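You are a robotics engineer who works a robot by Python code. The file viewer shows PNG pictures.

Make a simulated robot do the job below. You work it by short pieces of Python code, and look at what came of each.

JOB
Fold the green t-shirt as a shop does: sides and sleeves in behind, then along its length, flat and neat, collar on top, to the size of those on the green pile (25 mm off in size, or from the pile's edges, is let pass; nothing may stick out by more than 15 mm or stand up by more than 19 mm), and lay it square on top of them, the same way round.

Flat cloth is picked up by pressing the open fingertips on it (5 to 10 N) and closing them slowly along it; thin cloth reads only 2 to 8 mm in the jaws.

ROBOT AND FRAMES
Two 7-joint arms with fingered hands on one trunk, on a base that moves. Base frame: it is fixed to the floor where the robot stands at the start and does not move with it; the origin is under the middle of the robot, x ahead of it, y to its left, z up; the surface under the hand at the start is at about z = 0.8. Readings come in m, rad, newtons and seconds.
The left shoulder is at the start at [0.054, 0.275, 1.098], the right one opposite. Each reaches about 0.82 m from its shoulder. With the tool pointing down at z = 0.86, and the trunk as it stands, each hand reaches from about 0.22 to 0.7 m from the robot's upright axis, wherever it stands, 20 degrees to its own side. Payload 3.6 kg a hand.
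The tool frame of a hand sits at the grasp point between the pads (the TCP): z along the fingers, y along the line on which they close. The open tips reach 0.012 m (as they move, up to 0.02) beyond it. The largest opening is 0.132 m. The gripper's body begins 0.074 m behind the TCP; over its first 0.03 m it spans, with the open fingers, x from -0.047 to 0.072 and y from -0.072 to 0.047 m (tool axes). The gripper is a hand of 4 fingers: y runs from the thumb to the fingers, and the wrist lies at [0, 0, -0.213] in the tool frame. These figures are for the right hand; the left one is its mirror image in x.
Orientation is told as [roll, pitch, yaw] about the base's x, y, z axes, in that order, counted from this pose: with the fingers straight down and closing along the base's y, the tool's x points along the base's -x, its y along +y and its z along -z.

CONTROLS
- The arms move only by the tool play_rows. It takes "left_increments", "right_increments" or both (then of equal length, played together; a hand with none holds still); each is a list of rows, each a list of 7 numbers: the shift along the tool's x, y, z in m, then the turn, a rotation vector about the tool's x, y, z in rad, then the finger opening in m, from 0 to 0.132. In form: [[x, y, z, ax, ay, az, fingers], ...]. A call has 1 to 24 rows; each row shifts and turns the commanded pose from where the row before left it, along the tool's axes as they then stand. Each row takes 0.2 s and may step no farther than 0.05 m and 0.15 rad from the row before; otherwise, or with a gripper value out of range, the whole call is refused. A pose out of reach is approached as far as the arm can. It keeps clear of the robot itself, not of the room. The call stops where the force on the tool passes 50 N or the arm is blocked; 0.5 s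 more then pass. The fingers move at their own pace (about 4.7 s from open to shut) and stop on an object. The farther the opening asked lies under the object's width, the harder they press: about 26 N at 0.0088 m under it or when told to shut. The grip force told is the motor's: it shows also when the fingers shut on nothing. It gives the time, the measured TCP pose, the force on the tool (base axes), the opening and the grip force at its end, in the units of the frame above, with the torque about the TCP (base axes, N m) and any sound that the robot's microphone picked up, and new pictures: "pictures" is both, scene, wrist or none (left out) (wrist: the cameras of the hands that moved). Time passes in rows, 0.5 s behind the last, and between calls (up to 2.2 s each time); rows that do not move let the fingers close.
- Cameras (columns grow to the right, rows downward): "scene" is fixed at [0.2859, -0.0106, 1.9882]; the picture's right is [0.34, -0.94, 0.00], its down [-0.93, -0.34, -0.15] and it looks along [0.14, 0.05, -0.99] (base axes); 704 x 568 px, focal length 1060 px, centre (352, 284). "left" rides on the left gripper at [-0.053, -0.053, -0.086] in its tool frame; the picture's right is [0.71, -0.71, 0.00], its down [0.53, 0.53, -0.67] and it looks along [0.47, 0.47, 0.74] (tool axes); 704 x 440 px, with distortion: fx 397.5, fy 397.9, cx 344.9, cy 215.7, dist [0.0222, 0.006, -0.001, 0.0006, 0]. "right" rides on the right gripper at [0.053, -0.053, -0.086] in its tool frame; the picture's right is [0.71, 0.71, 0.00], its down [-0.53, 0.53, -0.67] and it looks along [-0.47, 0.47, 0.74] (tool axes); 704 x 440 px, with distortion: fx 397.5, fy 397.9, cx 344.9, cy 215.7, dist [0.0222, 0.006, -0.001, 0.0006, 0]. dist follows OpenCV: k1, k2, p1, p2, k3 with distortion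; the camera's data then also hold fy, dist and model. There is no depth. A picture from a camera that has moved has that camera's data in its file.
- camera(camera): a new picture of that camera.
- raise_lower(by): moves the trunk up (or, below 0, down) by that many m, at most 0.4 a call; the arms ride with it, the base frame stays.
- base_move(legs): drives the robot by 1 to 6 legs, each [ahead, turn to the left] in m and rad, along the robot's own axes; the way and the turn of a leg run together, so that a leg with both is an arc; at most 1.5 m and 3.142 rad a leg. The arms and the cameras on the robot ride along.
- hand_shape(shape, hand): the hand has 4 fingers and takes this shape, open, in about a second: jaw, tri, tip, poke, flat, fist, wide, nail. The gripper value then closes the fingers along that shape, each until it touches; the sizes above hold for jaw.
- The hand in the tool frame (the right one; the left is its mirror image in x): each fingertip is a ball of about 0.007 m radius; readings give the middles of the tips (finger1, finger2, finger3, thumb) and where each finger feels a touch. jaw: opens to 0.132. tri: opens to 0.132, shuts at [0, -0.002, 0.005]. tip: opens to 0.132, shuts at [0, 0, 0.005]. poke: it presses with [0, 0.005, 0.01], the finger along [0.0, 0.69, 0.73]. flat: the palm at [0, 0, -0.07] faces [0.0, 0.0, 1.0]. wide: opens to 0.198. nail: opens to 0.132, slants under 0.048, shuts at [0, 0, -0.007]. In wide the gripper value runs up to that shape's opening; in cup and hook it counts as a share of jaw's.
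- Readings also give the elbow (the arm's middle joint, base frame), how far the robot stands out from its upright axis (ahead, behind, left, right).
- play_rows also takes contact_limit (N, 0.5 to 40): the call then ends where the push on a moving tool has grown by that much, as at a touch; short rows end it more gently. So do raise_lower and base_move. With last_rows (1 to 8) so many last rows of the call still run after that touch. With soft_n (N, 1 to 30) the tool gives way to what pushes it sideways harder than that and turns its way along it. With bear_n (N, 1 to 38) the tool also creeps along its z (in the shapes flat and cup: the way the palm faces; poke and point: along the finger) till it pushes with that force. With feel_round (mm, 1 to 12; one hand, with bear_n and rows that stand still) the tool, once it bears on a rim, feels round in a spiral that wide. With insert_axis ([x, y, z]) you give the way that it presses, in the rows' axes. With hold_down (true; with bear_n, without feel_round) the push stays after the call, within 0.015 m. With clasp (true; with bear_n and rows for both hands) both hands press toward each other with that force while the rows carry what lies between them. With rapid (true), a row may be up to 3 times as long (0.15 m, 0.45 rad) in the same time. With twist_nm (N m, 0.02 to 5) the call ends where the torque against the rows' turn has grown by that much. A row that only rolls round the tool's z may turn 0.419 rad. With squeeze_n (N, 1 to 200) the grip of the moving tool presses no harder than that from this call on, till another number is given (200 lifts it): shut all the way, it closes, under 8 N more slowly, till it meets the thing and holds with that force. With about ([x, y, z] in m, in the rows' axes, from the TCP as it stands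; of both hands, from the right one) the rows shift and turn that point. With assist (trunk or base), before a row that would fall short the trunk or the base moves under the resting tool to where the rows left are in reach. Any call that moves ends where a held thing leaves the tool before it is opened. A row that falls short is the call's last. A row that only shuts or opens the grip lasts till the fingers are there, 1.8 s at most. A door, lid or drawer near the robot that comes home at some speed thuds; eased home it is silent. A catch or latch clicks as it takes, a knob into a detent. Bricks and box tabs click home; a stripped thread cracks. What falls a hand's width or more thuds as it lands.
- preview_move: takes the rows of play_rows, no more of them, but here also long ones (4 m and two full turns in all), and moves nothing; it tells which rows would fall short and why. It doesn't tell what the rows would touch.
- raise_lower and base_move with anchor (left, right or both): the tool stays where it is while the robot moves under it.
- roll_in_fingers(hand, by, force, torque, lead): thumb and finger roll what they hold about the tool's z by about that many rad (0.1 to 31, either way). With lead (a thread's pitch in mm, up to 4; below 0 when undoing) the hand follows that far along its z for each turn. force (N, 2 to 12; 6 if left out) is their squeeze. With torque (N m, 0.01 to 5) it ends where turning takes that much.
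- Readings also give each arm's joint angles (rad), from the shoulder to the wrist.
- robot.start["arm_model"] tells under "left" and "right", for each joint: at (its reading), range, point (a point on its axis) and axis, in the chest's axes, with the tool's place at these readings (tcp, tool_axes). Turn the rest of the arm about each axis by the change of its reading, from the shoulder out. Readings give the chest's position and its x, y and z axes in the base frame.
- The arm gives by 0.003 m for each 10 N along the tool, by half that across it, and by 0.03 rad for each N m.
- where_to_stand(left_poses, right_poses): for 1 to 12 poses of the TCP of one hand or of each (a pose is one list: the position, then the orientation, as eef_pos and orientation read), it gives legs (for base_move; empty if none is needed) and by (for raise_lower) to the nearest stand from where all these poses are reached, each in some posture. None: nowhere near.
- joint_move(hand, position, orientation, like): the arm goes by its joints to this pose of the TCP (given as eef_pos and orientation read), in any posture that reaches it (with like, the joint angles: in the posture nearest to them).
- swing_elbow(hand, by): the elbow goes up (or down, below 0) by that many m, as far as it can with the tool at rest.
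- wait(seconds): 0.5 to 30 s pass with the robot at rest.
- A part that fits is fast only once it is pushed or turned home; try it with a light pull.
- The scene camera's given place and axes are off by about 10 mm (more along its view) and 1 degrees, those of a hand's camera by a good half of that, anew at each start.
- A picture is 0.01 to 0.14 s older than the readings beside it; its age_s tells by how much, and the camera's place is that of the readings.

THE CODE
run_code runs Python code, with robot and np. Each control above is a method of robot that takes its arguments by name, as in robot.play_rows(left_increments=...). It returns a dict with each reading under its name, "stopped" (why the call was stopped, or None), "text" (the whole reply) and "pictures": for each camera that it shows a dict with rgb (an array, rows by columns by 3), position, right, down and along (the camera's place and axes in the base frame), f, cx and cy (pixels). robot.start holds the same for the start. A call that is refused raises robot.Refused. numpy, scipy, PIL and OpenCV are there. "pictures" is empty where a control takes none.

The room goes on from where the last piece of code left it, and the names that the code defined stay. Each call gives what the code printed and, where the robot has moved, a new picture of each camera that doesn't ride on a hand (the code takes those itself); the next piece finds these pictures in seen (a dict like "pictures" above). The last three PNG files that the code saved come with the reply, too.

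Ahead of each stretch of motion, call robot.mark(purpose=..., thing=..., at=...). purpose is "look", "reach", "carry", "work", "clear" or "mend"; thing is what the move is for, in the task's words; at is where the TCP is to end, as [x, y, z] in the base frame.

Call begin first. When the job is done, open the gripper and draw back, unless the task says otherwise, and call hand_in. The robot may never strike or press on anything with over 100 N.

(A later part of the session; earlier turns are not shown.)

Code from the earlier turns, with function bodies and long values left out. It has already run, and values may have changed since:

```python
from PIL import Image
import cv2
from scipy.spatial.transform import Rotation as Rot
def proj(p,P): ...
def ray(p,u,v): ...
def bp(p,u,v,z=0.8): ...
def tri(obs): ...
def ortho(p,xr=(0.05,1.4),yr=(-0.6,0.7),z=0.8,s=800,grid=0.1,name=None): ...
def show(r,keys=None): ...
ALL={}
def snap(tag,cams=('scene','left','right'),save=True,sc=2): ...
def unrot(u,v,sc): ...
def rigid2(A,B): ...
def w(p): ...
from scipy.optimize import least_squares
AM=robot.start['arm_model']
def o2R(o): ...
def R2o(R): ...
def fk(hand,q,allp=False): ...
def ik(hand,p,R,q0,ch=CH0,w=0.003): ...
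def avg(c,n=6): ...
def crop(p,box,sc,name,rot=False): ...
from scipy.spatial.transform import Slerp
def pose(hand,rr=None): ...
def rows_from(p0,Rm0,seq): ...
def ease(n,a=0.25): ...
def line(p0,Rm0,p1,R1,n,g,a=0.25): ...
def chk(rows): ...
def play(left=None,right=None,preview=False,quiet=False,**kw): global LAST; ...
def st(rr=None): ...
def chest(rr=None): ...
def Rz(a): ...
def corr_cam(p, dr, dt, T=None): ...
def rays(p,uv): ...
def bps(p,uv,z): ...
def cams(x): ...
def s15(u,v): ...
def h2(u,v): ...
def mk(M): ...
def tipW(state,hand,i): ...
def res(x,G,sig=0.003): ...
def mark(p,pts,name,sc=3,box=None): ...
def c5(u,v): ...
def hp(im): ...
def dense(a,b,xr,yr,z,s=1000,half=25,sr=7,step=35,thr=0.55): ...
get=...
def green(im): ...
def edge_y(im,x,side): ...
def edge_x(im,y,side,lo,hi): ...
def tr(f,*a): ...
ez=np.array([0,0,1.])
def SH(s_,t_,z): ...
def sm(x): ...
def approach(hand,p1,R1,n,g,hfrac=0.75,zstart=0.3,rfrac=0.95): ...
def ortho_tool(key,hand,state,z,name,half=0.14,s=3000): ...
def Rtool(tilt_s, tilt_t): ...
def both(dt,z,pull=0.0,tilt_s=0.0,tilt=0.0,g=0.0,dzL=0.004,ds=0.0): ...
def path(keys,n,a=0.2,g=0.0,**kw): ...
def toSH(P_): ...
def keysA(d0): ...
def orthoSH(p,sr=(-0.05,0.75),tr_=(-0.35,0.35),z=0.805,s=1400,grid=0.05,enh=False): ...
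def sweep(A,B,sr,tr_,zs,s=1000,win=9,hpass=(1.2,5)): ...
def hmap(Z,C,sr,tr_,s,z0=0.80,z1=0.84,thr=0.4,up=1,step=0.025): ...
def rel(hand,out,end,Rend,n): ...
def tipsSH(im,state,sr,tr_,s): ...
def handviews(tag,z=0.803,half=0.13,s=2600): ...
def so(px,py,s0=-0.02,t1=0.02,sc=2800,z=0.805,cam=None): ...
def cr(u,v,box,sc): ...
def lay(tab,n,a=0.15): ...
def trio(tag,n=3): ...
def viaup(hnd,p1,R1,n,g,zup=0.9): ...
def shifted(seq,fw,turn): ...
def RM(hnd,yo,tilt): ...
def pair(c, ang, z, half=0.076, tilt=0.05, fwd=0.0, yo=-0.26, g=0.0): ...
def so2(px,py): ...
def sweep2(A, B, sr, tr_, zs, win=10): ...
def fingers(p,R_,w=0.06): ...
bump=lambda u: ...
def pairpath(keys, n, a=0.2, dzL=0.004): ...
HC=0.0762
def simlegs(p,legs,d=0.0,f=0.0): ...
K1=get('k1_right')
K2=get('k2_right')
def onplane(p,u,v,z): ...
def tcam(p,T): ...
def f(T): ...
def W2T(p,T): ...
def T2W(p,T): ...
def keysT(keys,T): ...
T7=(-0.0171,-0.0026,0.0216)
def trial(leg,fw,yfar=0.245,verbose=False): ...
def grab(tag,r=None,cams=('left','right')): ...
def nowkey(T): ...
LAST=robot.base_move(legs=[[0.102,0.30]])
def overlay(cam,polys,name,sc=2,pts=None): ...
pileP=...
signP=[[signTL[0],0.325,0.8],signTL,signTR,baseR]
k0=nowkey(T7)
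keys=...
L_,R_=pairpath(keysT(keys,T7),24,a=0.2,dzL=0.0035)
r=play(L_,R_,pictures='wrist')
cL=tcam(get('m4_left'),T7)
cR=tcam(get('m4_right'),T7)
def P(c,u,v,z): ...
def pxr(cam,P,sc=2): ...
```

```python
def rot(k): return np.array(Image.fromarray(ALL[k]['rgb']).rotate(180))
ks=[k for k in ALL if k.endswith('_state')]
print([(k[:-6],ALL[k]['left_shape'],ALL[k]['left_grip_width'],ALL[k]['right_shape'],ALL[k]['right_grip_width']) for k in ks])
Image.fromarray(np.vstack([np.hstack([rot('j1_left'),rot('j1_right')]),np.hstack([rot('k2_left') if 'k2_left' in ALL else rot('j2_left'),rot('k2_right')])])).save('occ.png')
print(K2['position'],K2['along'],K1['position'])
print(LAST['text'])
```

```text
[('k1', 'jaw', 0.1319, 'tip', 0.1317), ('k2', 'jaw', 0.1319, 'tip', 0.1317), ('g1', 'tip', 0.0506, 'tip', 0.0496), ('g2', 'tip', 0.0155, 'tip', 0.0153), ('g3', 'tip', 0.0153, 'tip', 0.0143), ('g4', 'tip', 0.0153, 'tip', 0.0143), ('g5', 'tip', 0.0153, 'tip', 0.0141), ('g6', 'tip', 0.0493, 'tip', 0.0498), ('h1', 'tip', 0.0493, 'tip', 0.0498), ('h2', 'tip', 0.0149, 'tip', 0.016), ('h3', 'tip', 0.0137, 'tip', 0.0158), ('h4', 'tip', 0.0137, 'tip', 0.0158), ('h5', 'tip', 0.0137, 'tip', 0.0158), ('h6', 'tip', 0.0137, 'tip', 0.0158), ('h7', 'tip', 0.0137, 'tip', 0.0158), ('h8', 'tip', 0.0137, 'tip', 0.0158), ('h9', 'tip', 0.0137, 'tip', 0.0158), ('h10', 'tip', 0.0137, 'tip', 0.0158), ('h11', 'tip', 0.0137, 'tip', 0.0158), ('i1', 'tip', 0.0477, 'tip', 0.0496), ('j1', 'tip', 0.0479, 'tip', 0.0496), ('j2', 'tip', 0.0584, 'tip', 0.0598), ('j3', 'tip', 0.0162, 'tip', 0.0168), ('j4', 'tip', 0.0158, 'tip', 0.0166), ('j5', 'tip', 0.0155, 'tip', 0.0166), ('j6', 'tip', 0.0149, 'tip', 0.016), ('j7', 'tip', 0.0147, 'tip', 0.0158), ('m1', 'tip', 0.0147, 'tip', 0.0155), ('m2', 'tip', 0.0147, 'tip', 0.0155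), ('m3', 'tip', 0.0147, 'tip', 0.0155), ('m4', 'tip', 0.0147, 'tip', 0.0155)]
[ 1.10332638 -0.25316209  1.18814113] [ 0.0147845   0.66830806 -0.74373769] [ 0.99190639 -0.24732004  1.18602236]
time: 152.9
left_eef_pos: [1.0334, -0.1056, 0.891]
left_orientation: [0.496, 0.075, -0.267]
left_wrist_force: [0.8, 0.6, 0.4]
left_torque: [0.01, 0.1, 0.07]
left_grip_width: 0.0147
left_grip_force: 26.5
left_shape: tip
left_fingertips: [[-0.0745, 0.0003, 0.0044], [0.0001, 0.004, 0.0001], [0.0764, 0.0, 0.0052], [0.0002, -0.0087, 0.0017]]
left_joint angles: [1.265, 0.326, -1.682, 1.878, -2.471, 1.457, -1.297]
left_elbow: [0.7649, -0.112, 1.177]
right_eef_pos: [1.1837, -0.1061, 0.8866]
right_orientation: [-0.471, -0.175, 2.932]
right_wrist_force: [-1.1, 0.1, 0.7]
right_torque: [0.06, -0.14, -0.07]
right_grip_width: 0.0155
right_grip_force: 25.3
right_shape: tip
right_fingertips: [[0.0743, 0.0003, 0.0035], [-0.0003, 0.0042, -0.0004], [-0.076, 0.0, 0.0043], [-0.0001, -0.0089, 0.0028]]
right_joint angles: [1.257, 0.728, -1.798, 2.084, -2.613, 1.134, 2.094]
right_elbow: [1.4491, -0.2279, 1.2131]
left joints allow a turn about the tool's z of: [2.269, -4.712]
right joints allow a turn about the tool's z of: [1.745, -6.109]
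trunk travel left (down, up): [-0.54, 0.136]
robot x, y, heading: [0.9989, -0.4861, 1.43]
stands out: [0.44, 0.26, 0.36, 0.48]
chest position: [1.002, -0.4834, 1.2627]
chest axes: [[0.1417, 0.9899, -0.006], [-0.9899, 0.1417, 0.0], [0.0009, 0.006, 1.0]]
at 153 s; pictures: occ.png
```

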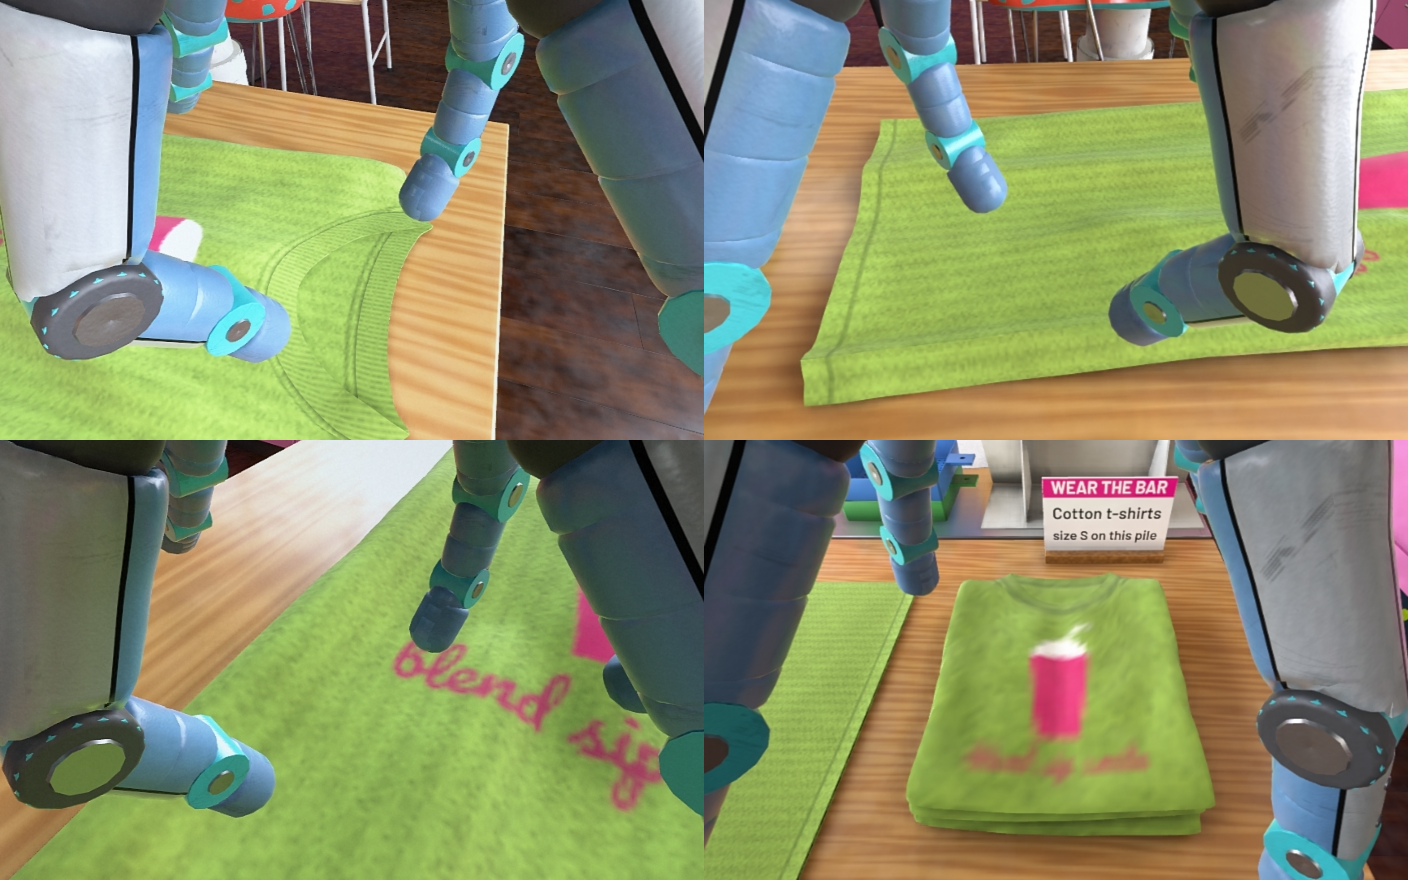

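```python
def lookpose(hand,campos,target,T):
    # tool straight down, turned so that its camera faces the target; W in, told out
    d=np.array(target[:2])-np.array(campos[:2]);az=np.arctan2(d[1],d[0])
    yaw=az-np.radians(135) if hand=='left' else az-np.radians(45)
    R=o2R([0,0,yaw-T[0]]);off=np.array([-0.053 if hand=='left' else 0.053,-0.053,-0.086])
    return W2T(campos,T)-R@off,R
pLf,RLf=lookpose('left',(0.94,-0.165,1.22),(1.11,0.04),T7);pRf,RRf=lookpose('right',(1.335,-0.085,1.22),(1.11,0.05),T7)
print(np.round(pLf,3),np.round(R2o(RLf),2),np.round(pRf,3),np.round(R2o(RRf),2))
ny=Rz(-T7[0]-0.025)@np.array([0,-1.,0]);ux=Rz(-T7[0]-0.025)@np.array([1.,0,0])
def relseq(hand):
    p0,R0=pose(hand);sg=-1 if hand=='left' else 1
    tab=[(0.003,-0.003,0,0),(0.007,-0.006,0,0),(0.008,-0.007,0,0.02),(0.010,-0.007,0,0.026),(0.013,-0.007,0,0.032),(0.017,-0.005,0,0.038),(0.021,0.001,0,0.044),(0.025,0.012,0.001,0.05),(0.029,0.026,0.005,0.056),(0.033,0.040,0.012,0.062),(0.036,0.050,0.019,0.068),(0.037,0.054,0.022,0.074)]
    out=[]
    for i,(a,z,s,g) in enumerate(tab):
        u=max(0,(i-7)/4);out.append((p0+ny*a+ez*z+ux*sg*s,Rz(-0.25*float(sm(u)))@R0,g))
    return out
S1={h_:relseq(h_) for h_ in('left','right')}
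def seg(p0,R0,p1,R1,n,g0,g1,a=0.3):
    sl=Slerp([0,1],Rot.from_matrix([R0,R1]))
    return [(p0+(p1-p0)*u,sl(min(float(u),1)).as_matrix(),min(g1,g0+0.006*(i+1)) if g1>=g0 else max(g1,g0-0.006*(i+1))) for i,u in enumerate(ease(n,a))]
S2={'left':seg(*S1['left'][-1][:2],pLf,RLf,12,0.074,0.132),'right':seg(*S1['right'][-1][:2],pRf,RRf,12,0.074,0.132)}
from scipy.spatial.distance import cdist
def ikcheck(hand,S,q=None):
    q=np.array(LAST[hand+'_joint angles']) if q is None else q;rg=np.array(AM[hand]['range']);we=wr=dq=0;mm=9
    for p,R,g in S:
        q2,ep,er,el=ik(hand,p,R,q,chest());dq=max(dq,np.abs(q2-q).max());q=q2;we=max(we,ep);wr=max(wr,er);mm=min(mm,np.minimum(q-rg[:,0],rg[:,1]-q).min())
    print(hand,'err',round(we,4),round(wr,3),'margin',round(mm,2),'dq',round(dq,2),'q',np.round(q,2),'elbow',np.round(el,2));return q
for h_ in('left','right'): ikcheck(h_,S1[h_]+S2[h_]);print(chk(rows_from(*pose(h_),S1[h_]+S2[h_])))
print([round(cdist(fingers(l[0],l[1],l[2]),fingers(r_[0],r_[1],r_[2])).min(),3) for l,r_ in zip(S1['left']+S2['left'],S1['right']+S2['right'])])
```

```text
[ 0.993 -0.112  1.134] [ 0.    0.   -1.46] [ 1.274 -0.046  1.134] [0.   0.   1.83]
left err 0.0 0.0 margin 0.1 dq 0.18 q [ 1.72  0.69 -1.34  1.91 -1.34  1.5  -2.9 ] elbow [ 0.7  -0.1   1.36]
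(24, np.float64(0.0205), np.float64(0.111))
right err 0.0 0.0 margin 0.2 dq 0.14 q [ 1.57  0.98 -1.3   1.69 -1.39  1.58  2.2 ] elbow [ 1.48 -0.25  1.34]
(24, np.float64(0.0242), np.float64(0.1))
[np.float64(0.039), np.float64(0.039), np.float64(0.039), np.float64(0.039), np.float64(0.039), np.float64(0.039), np.float64(0.039), np.float64(0.039), np.float64(0.047), np.float64(0.063), np.float64(0.079), np.float64(0.083), np.float64(0.084), np.float64(0.088), np.float64(0.097), np.float64(0.111), np.float64(0.129), np.float64(0.139), np.float64(0.134), np.float64(0.133), np.float64(0.133), np.float64(0.135), np.float64(0.141), np.float64(0.144)]
at 153 s; pictures: none, as the robot has not moved
```

```python
pLf,RLf=lookpose('left',(0.965,-0.185,1.21),(1.11,0.04),T7)
robot.mark(purpose='clear',thing='green t-shirt',at=[float(v) for v in pLf])
r=play(S1['left'],S1['right'],pictures='wrist');grab('n1',r)
S2={'left':seg(*pose('left'),pLf,RLf,12,0.074,0.132),'right':seg(*pose('right'),pRf,RRf,12,0.074,0.132)}
if r['stopped'] is None:
    r=play(S2['left'],S2['right'])
    for c in('left','right'):
        ALL['n2_'+c]=avg(c,4);im=Image.fromarray(ALL['n2_'+c]['rgb']).rotate(180);im.resize((1408,880),Image.LANCZOS).save(f'n2_{c}.png')
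    ALL['n2_state']=LAST
```

```text
{'left_increments': (12, np.float64(0.0162), np.float64(0.086)), 'right_increments': (12, np.float64(0.0162), np.float64(0.086))}
t 156.7 stopped None
left [1.0114, -0.142, 0.9444] [0.496, 0.073, -0.513] F [0.6, -0.1, 0.1] w 0.0737 gf 0.1
right [1.2057, -0.1431, 0.9398] [-0.472, -0.176, 2.683] F [-0.9, -0.5, 0.5] w 0.0739 gf 0.1
{'left_increments': (12, np.float64(0.0192), np.float64(0.1)), 'right_increments': (12, np.float64(0.0242), np.float64(0.1))}
t 159.6 stopped None
left [1.0106, -0.1257, 1.1244] [-0.002, 0.0, -1.342] F [0.0, -0.1, -0.1] w 0.1308 gf 0.0
right [1.2743, -0.0473, 1.134] [0.005, 0.002, 1.829] F [-0.4, -0.4, 0.1] w 0.1315 gf 0.0
at 160 s; pictures: scene, n1_right.png, n2_left.png, n2_right.png
```

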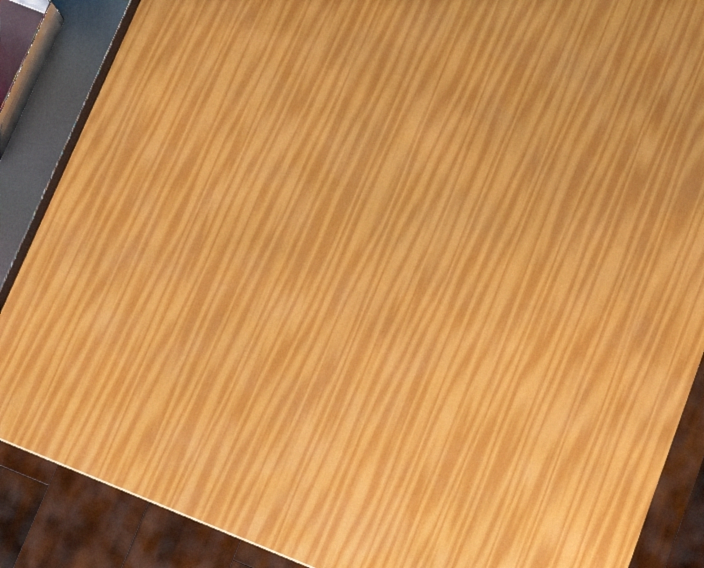

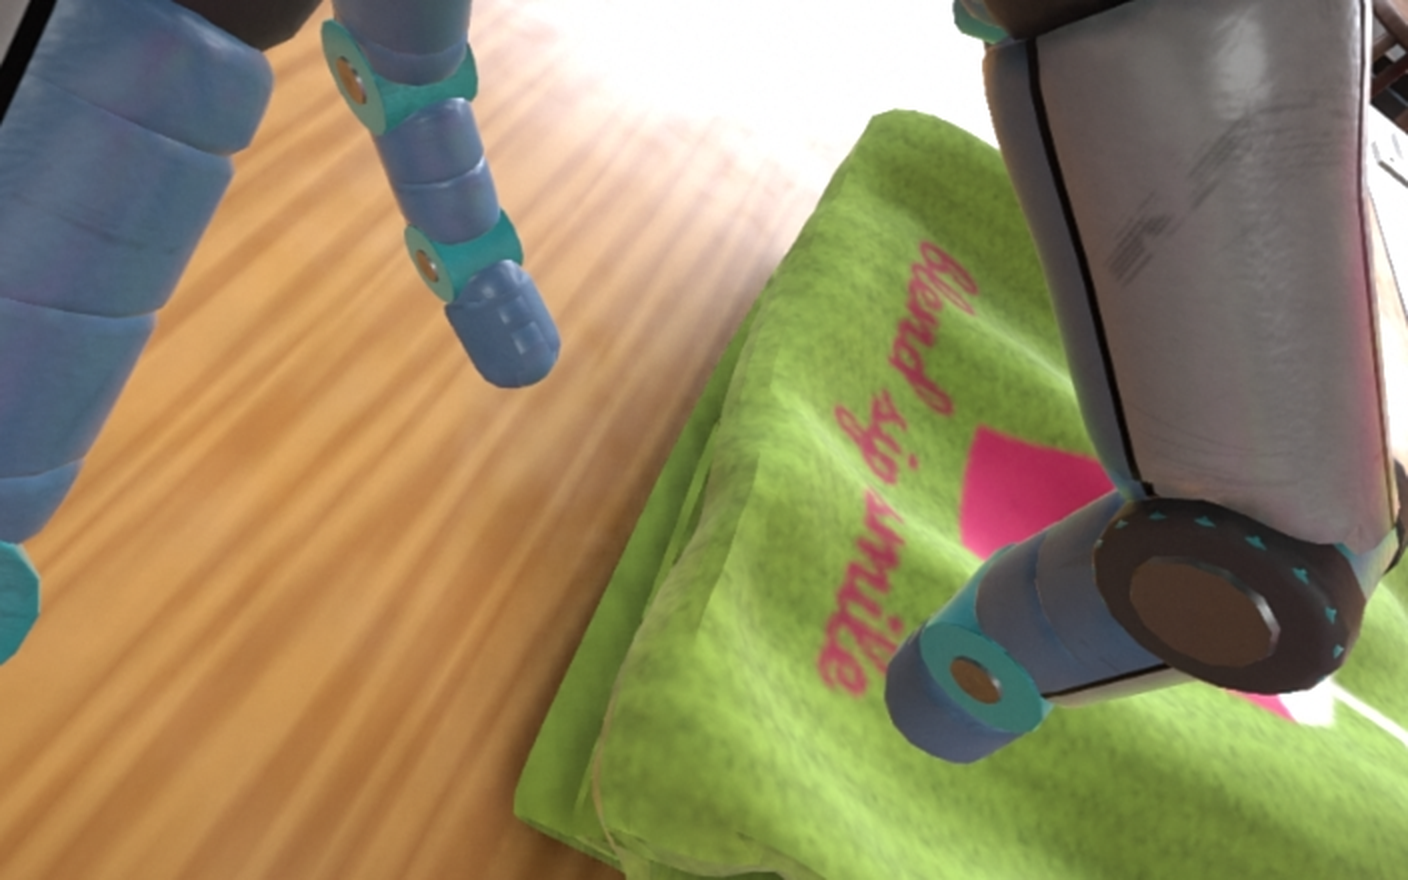

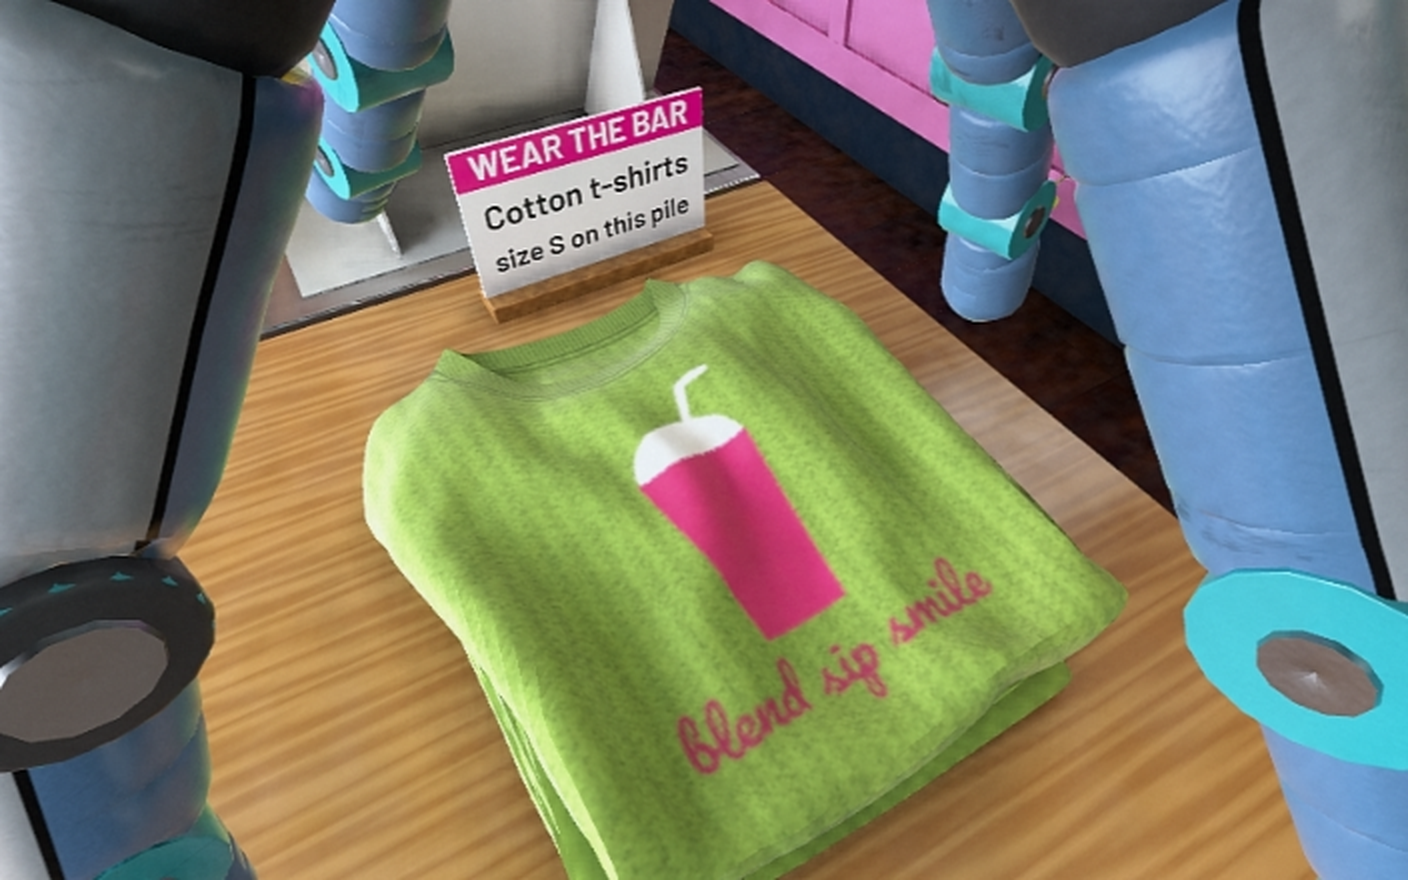

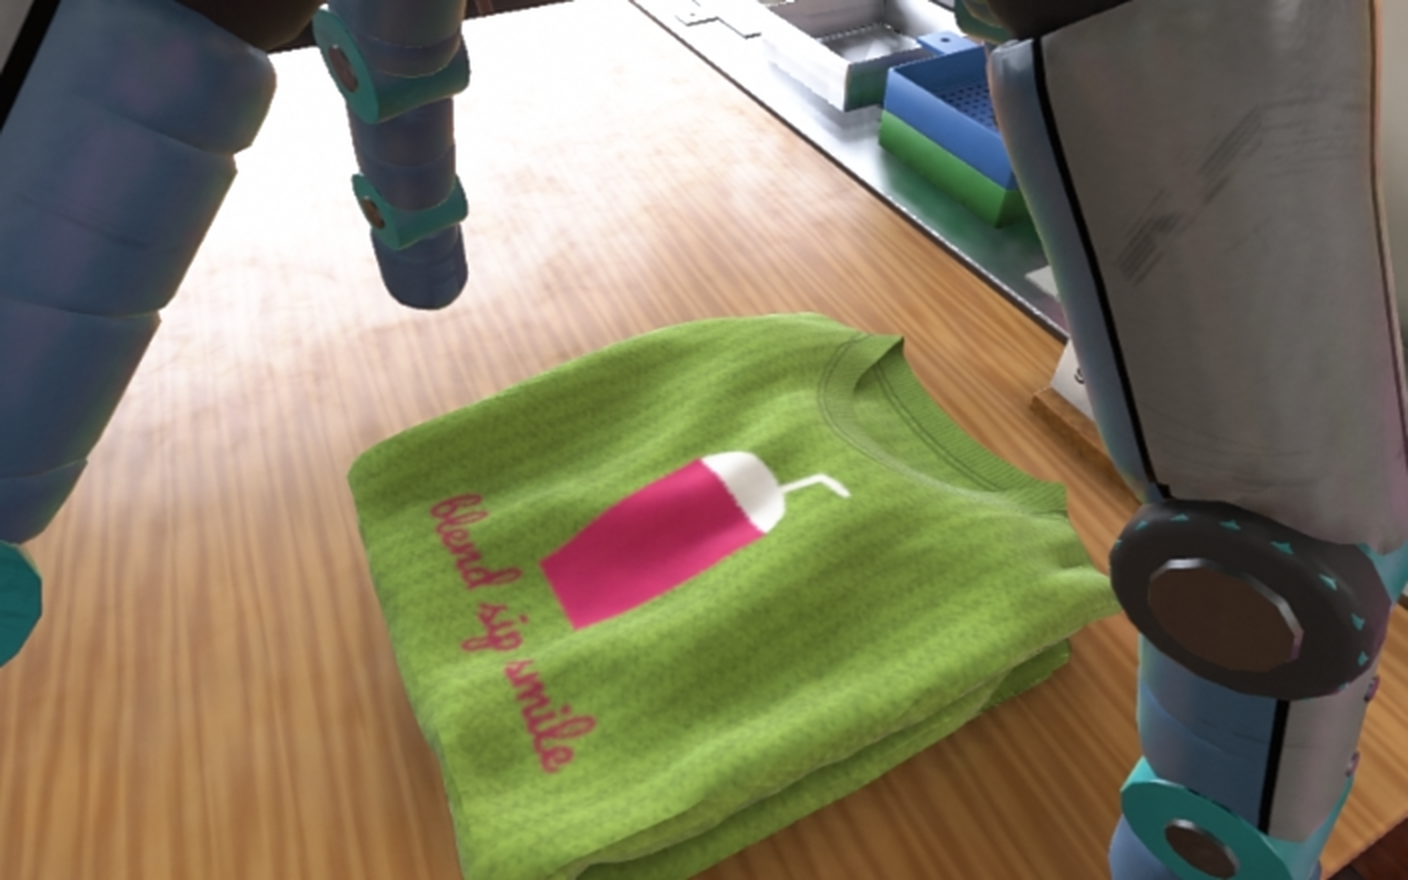

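```python
A=tcam(get('n2_left'),T7);B=tcam(get('n2_right'),T7);A1=tcam(get('n1_left'),T7);B1=tcam(get('n1_right'),T7)
def T2(a,b,ca=None,cb=None):
    X,e=tri([(ca or A,*unrot(*a,2)),(cb or B,*unrot(*b,2))]);return np.round(X,4),e
for nm,a,b in(('cupBL',(769,640),(541,563)),('cupBR',(847,595),(577,630)),('cupTL',(641,485),(702,459)),('cupTR',(745,428),(765,534)),('straw end',(707,368),(849,495)),('straw bend',(681,387),(825,479)),('collarL',(444,350),(903,336)),('collarR',(650,279),(1065,484))):
    print(nm,*T2(a,b))
XR=(0.92,1.30);YR=(-0.17,0.29)
a=ortho(A,XR,YR,0.88,2000,0.05);b=ortho(B,XR,YR,0.88,2000,0.05)
Image.fromarray(np.hstack([a,b])).save('o12.png')
im=Image.fromarray(ALL['n1_left']['rgb']).rotate(180);im.resize((1408,880),Image.LANCZOS).save('n1l.png')
```

```text
cupBL [ 1.0849 -0.0436  0.8705] [array([-2.3, -2.3]), array([-2. ,  2.1])]
cupBR [ 1.1308 -0.0439  0.8698] [array([-2. , -1.8]), array([-1.8,  1.9])]
cupTL [1.0758 0.0598 0.8839] [array([-1.9, -2.2]), array([-1.5,  2.2])]
cupTR [1.1412 0.0595 0.8891] [array([-1.9, -2.1]), array([-1.7,  2.4])]
straw end [1.1466 0.1077 0.8945] [array([-1.2, -1.5]), array([-1.1,  1.7])]
straw bend [1.1282 0.1063 0.8899] [array([-1.3, -1.7]), array([-1.2,  1.9])]
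collarL [1.0315 0.2477 0.8606] [array([-1.3, -1.8]), array([-1. ,  1.8])]
collarR [1.1838 0.2435 0.8577] [array([-1.1, -1.7]), array([-1.3,  2. ])]
at 160 s; pictures: o12.png, n1l.png
```

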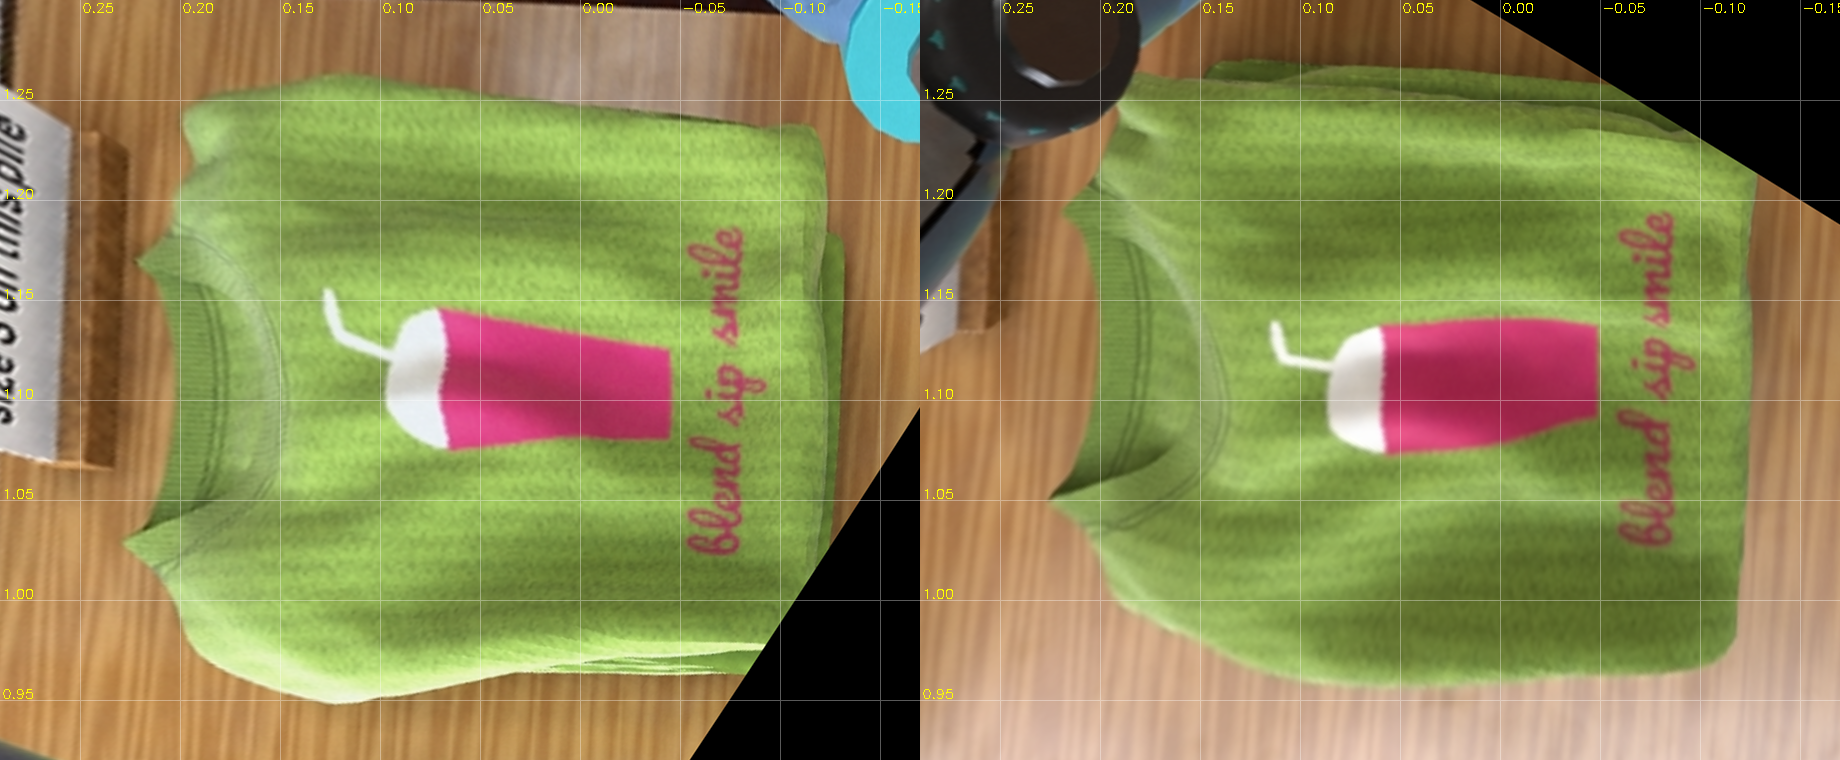

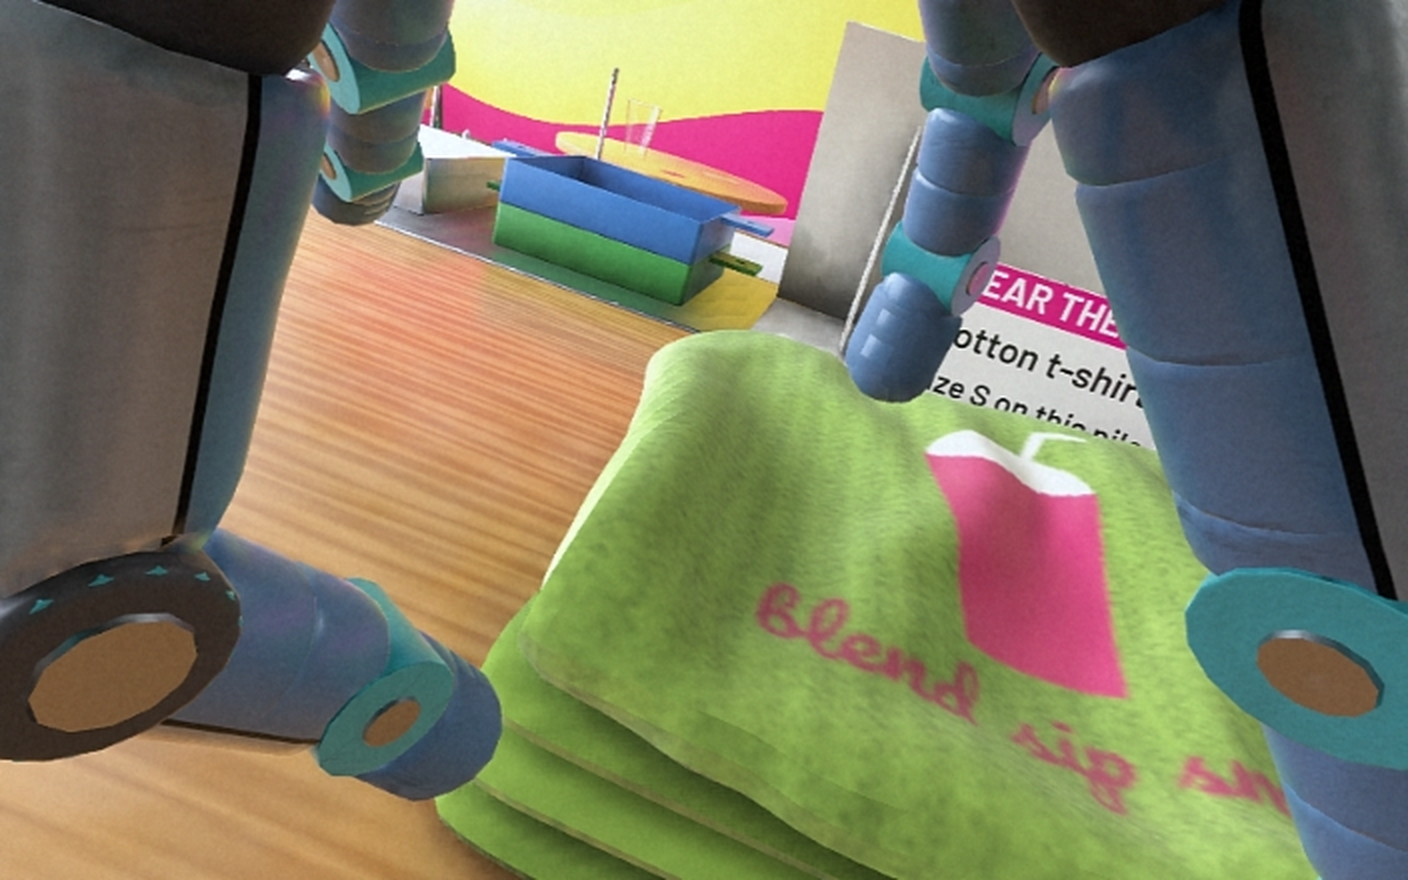

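```python
M=[((769,640),(541,563)),((847,595),(577,630)),((641,485),(702,459)),((745,428),(765,534)),((707,368),(849,495)),((681,387),(825,479)),((444,350),(903,336)),((650,279),(1065,484))]
def refine(A,B,M):
    def cams(z): return corr_cam(A,z[0:3],z[3:6]),corr_cam(B,z[6:9],z[9:12])
    def f(z):
        a,b=cams(z);r=[]
        for p,q in M:
            pa=unrot(*p,2);pb=unrot(*q,2);X,_=tri([(a,*pa),(b,*pb)]);r+=[*(proj(a,X)-pa),*(proj(b,X)-pb)]
        return np.r_[np.array(r)/0.4,z[0:3]/0.005,z[3:6]/0.003,z[6:9]/0.005,z[9:12]/0.003]
    s=least_squares(f,np.zeros(12));print(np.round(s.x,4),np.round(np.abs(s.fun[:-12]).max()*0.4,2));return cams(s.x)
A2,B2=refine(A,B,M)
def sweepW(A,B,xr,yr,zs,s=1000,win=7,hp=5,lo=0.9,gm=True):
    def f(im):
        g=np.log(im[...,1].astype(np.float32)+10);g=cv2.GaussianBlur(g,(0,0),lo);return g-cv2.GaussianBlur(g,(0,0),hp)
    sc=[]
    for z in zs:
        a=ortho(A,xr,yr,z,s,0);b=ortho(B,xr,yr,z,s,0)
        m=(cv2.erode((green(a)&green(b)).astype('uint8'),np.ones((5,5)))>0).astype(np.float32) if gm else ((a.sum(2)>0)&(b.sum(2)>0)).astype(np.float32)
        ia=f(a);ib=f(b);ia=np.clip(ia,-0.04,0.04)*m;ib=np.clip(ib,-0.04,0.04)*m;bl=lambda x:cv2.GaussianBlur(x,(0,0),win)
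        n=bl(ia*ib)/np.sqrt(bl(ia*ia)*bl(ib*ib)+1e-14);n[bl(m)<0.35]=0;sc.append(n)
    return np.array(sc)
zs=np.arange(0.84,0.925,0.001)
SC=sweepW(A2,B2,XR,YR,zs,win=5,hp=3,lo=0.7)
import matplotlib;matplotlib.use('Agg');import matplotlib.pyplot as plt
def showH(Z,C,name,xr=XR,yr=YR,thr=0.25,v=(0.85,0.91)):
    fig,ax=plt.subplots(1,2,figsize=(18,7.5));ext=[yr[1],yr[0],xr[0],xr[1]]
    m=ax[0].imshow(np.where(C>thr,Z,np.nan),extent=ext,cmap='turbo',vmin=v[0],vmax=v[1]);plt.colorbar(m,ax=ax[0]);m=ax[1].imshow(C,extent=ext,vmin=0,vmax=0.9);plt.colorbar(m,ax=ax[1])
    for a_ in ax: a_.plot(np.array(pileP)[:,1],np.array(pileP)[:,0],'k',lw=1)
    plt.tight_layout();plt.savefig(name,dpi=85);plt.close()
showH(zs[SC.argmax(0)],SC.max(0),'h.png')
```

```text
[ 0.0012 -0.0007 -0.0019 -0.0013 -0.0012 -0.0003 -0.0022 -0.0024  0.0014
 -0.0011  0.0013  0.0004] 0.36
Traceback (most recent call last):
  File "code77", line 24, in <module>
    import matplotlib;matplotlib.use('Agg');import matplotlib.pyplot as plt
    ^^^^^^^^^^^^^^^^^
ModuleNotFoundError: No module named 'matplotlib'
at 160 s; pictures: none, as the robot has not moved
```

```python
def showH(Z,C,name,xr=XR,yr=YR,thr=0.25,v=(0.85,0.91),sc=2,step=0.025):
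    im=cv2.applyColorMap(np.clip((Z-v[0])/(v[1]-v[0])*255,0,255).astype('uint8'),cv2.COLORMAP_TURBO)[...,::-1].copy();im[C<thr]=(235,235,235)
    im=cv2.resize(im,None,fx=sc,fy=sc,interpolation=cv2.INTER_NEAREST);S=1000*sc
    pp=np.array([[(yr[1]-p[1])*S,(xr[1]-p[0])*S] for p in pileP]).astype(np.int32);cv2.polylines(im,[pp],False,(0,0,0),1)
    for x_ in np.arange(0.95,1.28,step):
        for y_ in np.arange(-0.125,0.26,step):
            r_=int(round((xr[1]-x_)*1000));c_=int(round((yr[1]-y_)*1000))
            if C[r_,c_]>thr: cv2.putText(im,str(int(round((Z[r_,c_]-0.8)*1000))),(c_*sc-10,r_*sc+5),0,0.45,(0,0,0),1,cv2.LINE_AA)
    for x_ in np.arange(0.95,1.28,0.05): cv2.putText(im,f'{x_:.2f}',(2,int((xr[1]-x_)*S)+4),0,0.45,(0,0,200),1)
    for y_ in np.arange(-0.15,0.28,0.05): cv2.putText(im,f'{y_:.2f}',(int((yr[1]-y_)*S)-16,12),0,0.45,(0,0,200),1)
    cm=cv2.resize(np.repeat(np.clip(C/0.9*255,0,255).astype('uint8')[...,None],3,2),None,fx=sc,fy=sc)
    Image.fromarray(np.hstack([im,cm])).save(name)
showH(zs[SC.argmax(0)],SC.max(0),'h.png')
```

```text
at 160 s; pictures: h.png
```

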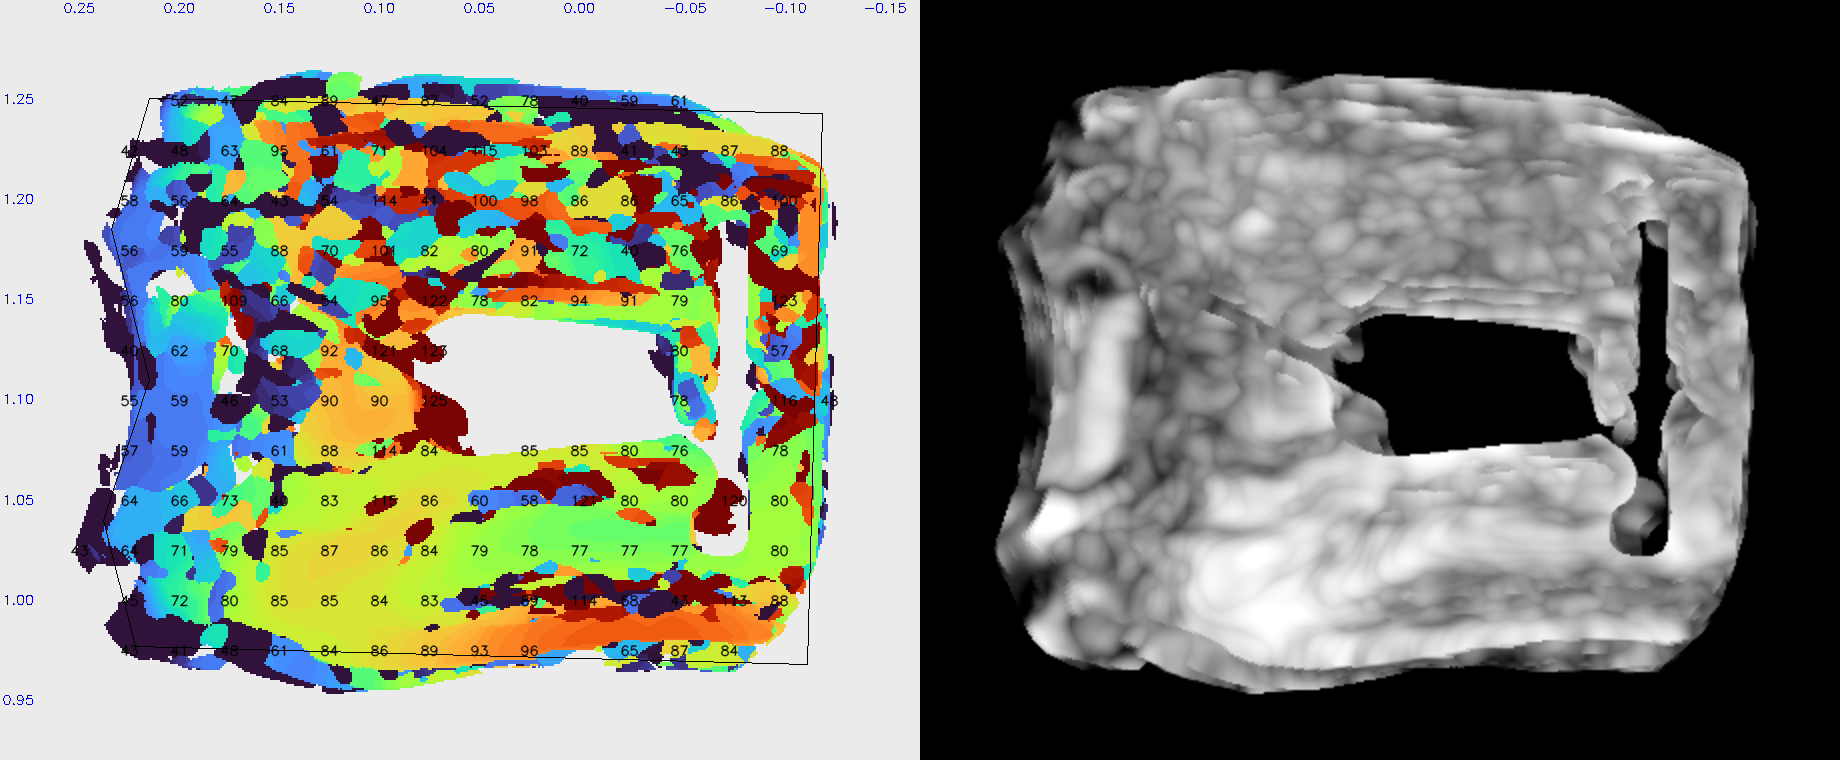

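```python
xs_=np.arange(XR[1],XR[0],-0.001);ys_=np.arange(YR[1],YR[0],-0.001);GY,GX=np.meshgrid(ys_,xs_)
def warp(p,Z,dx=0,dy=0):
    uv=proj(p,np.stack([GX+dx,GY+dy,Z],-1)).astype(np.float32);return cv2.remap(p['rgb'],uv[...,0],uv[...,1],cv2.INTER_CUBIC)
def clothmask(im):
    f=im.astype(float);pink=(f[...,0]>f[...,1]*1.5)&(f[...,2]>f[...,1]*0.9);return green(im)|pink
def feat(im,lo,hp):
    g=np.log(im[...,1].astype(np.float32)+10);g=cv2.GaussianBlur(g,(0,0),lo);g=g-cv2.GaussianBlur(g,(0,0),hp)
    return g/np.sqrt(cv2.GaussianBlur(g*g,(0,0),3)+0.004**2)
def ncc(a,b,win,lo,hp):
    m=(cv2.erode((clothmask(a)&clothmask(b)).astype('uint8'),np.ones((3,3)))>0).astype(np.float32)
    ia=feat(a,lo,hp)*m;ib=feat(b,lo,hp)*m;bl=lambda x:cv2.GaussianBlur(x,(0,0),win)
    n=bl(ia*ib)/np.sqrt(bl(ia*ia)*bl(ib*ib)+1e-9);return n*np.clip((bl(m)-0.2)/0.4,0,1)
def sgm(S,P1=0.04,P2=0.6):
    C=(1-S).astype(np.float32);tot=np.zeros_like(C)
    for ax in(1,2):
        Cc=np.moveaxis(C,ax,0)
        for rev in(False,True):
            idx=range(len(Cc)-1,-1,-1) if rev else range(len(Cc));Lp=None;o=np.zeros_like(Cc)
            for i in idx:
                if Lp is None: Lp=Cc[i].copy()
                else:
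                    mn=Lp.min(0,keepdims=True);up=np.vstack([Lp[1:],Lp[-1:]+9]);dn=np.vstack([Lp[:1]+9,Lp[:-1]])
                    Lp=Cc[i]+np.minimum(np.minimum(Lp,np.minimum(up,dn)+P1),mn+P2)-mn
                o[i]=Lp
            tot+=np.moveaxis(o,0,ax)
    return tot.argmin(0)
def surface(A,B,Z0=None,stages=((0.04,2.5,0.7,3,4),(0.012,3,0.7,3,3),(0.006,3,0.6,2.5,2))):
    Z=np.full(GX.shape,0.88) if Z0 is None else Z0.copy()
    for rng,win,lo,hp,smo in stages:
        ds=np.arange(-rng,rng+1e-6,0.001);S=np.array([ncc(warp(A,Z+d),warp(B,Z+d),win,lo,hp) for d in ds])
        k=sgm(S,0.3,8.0);Zn=Z+ds[k];C=np.take_along_axis(S,k[None],0)[0]
        w=np.clip(C,0.01,1)**2;Z=cv2.GaussianBlur(Zn*w,(0,0),smo)/cv2.GaussianBlur(w,(0,0),smo)
    return Z,ncc(warp(A,Z),warp(B,Z),4,0.7,3)
Z1,C1=surface(A2,B2);showH(Z1,C1,'h.png',thr=0.2)
Image.fromarray(np.hstack([cv2.resize(warp(c,Z1),None,fx=2,fy=2,interpolation=cv2.INTER_CUBIC) for c in(A2,B2)])).save('w.png')
```

```text
at 160 s; pictures: h.png, w.png
```

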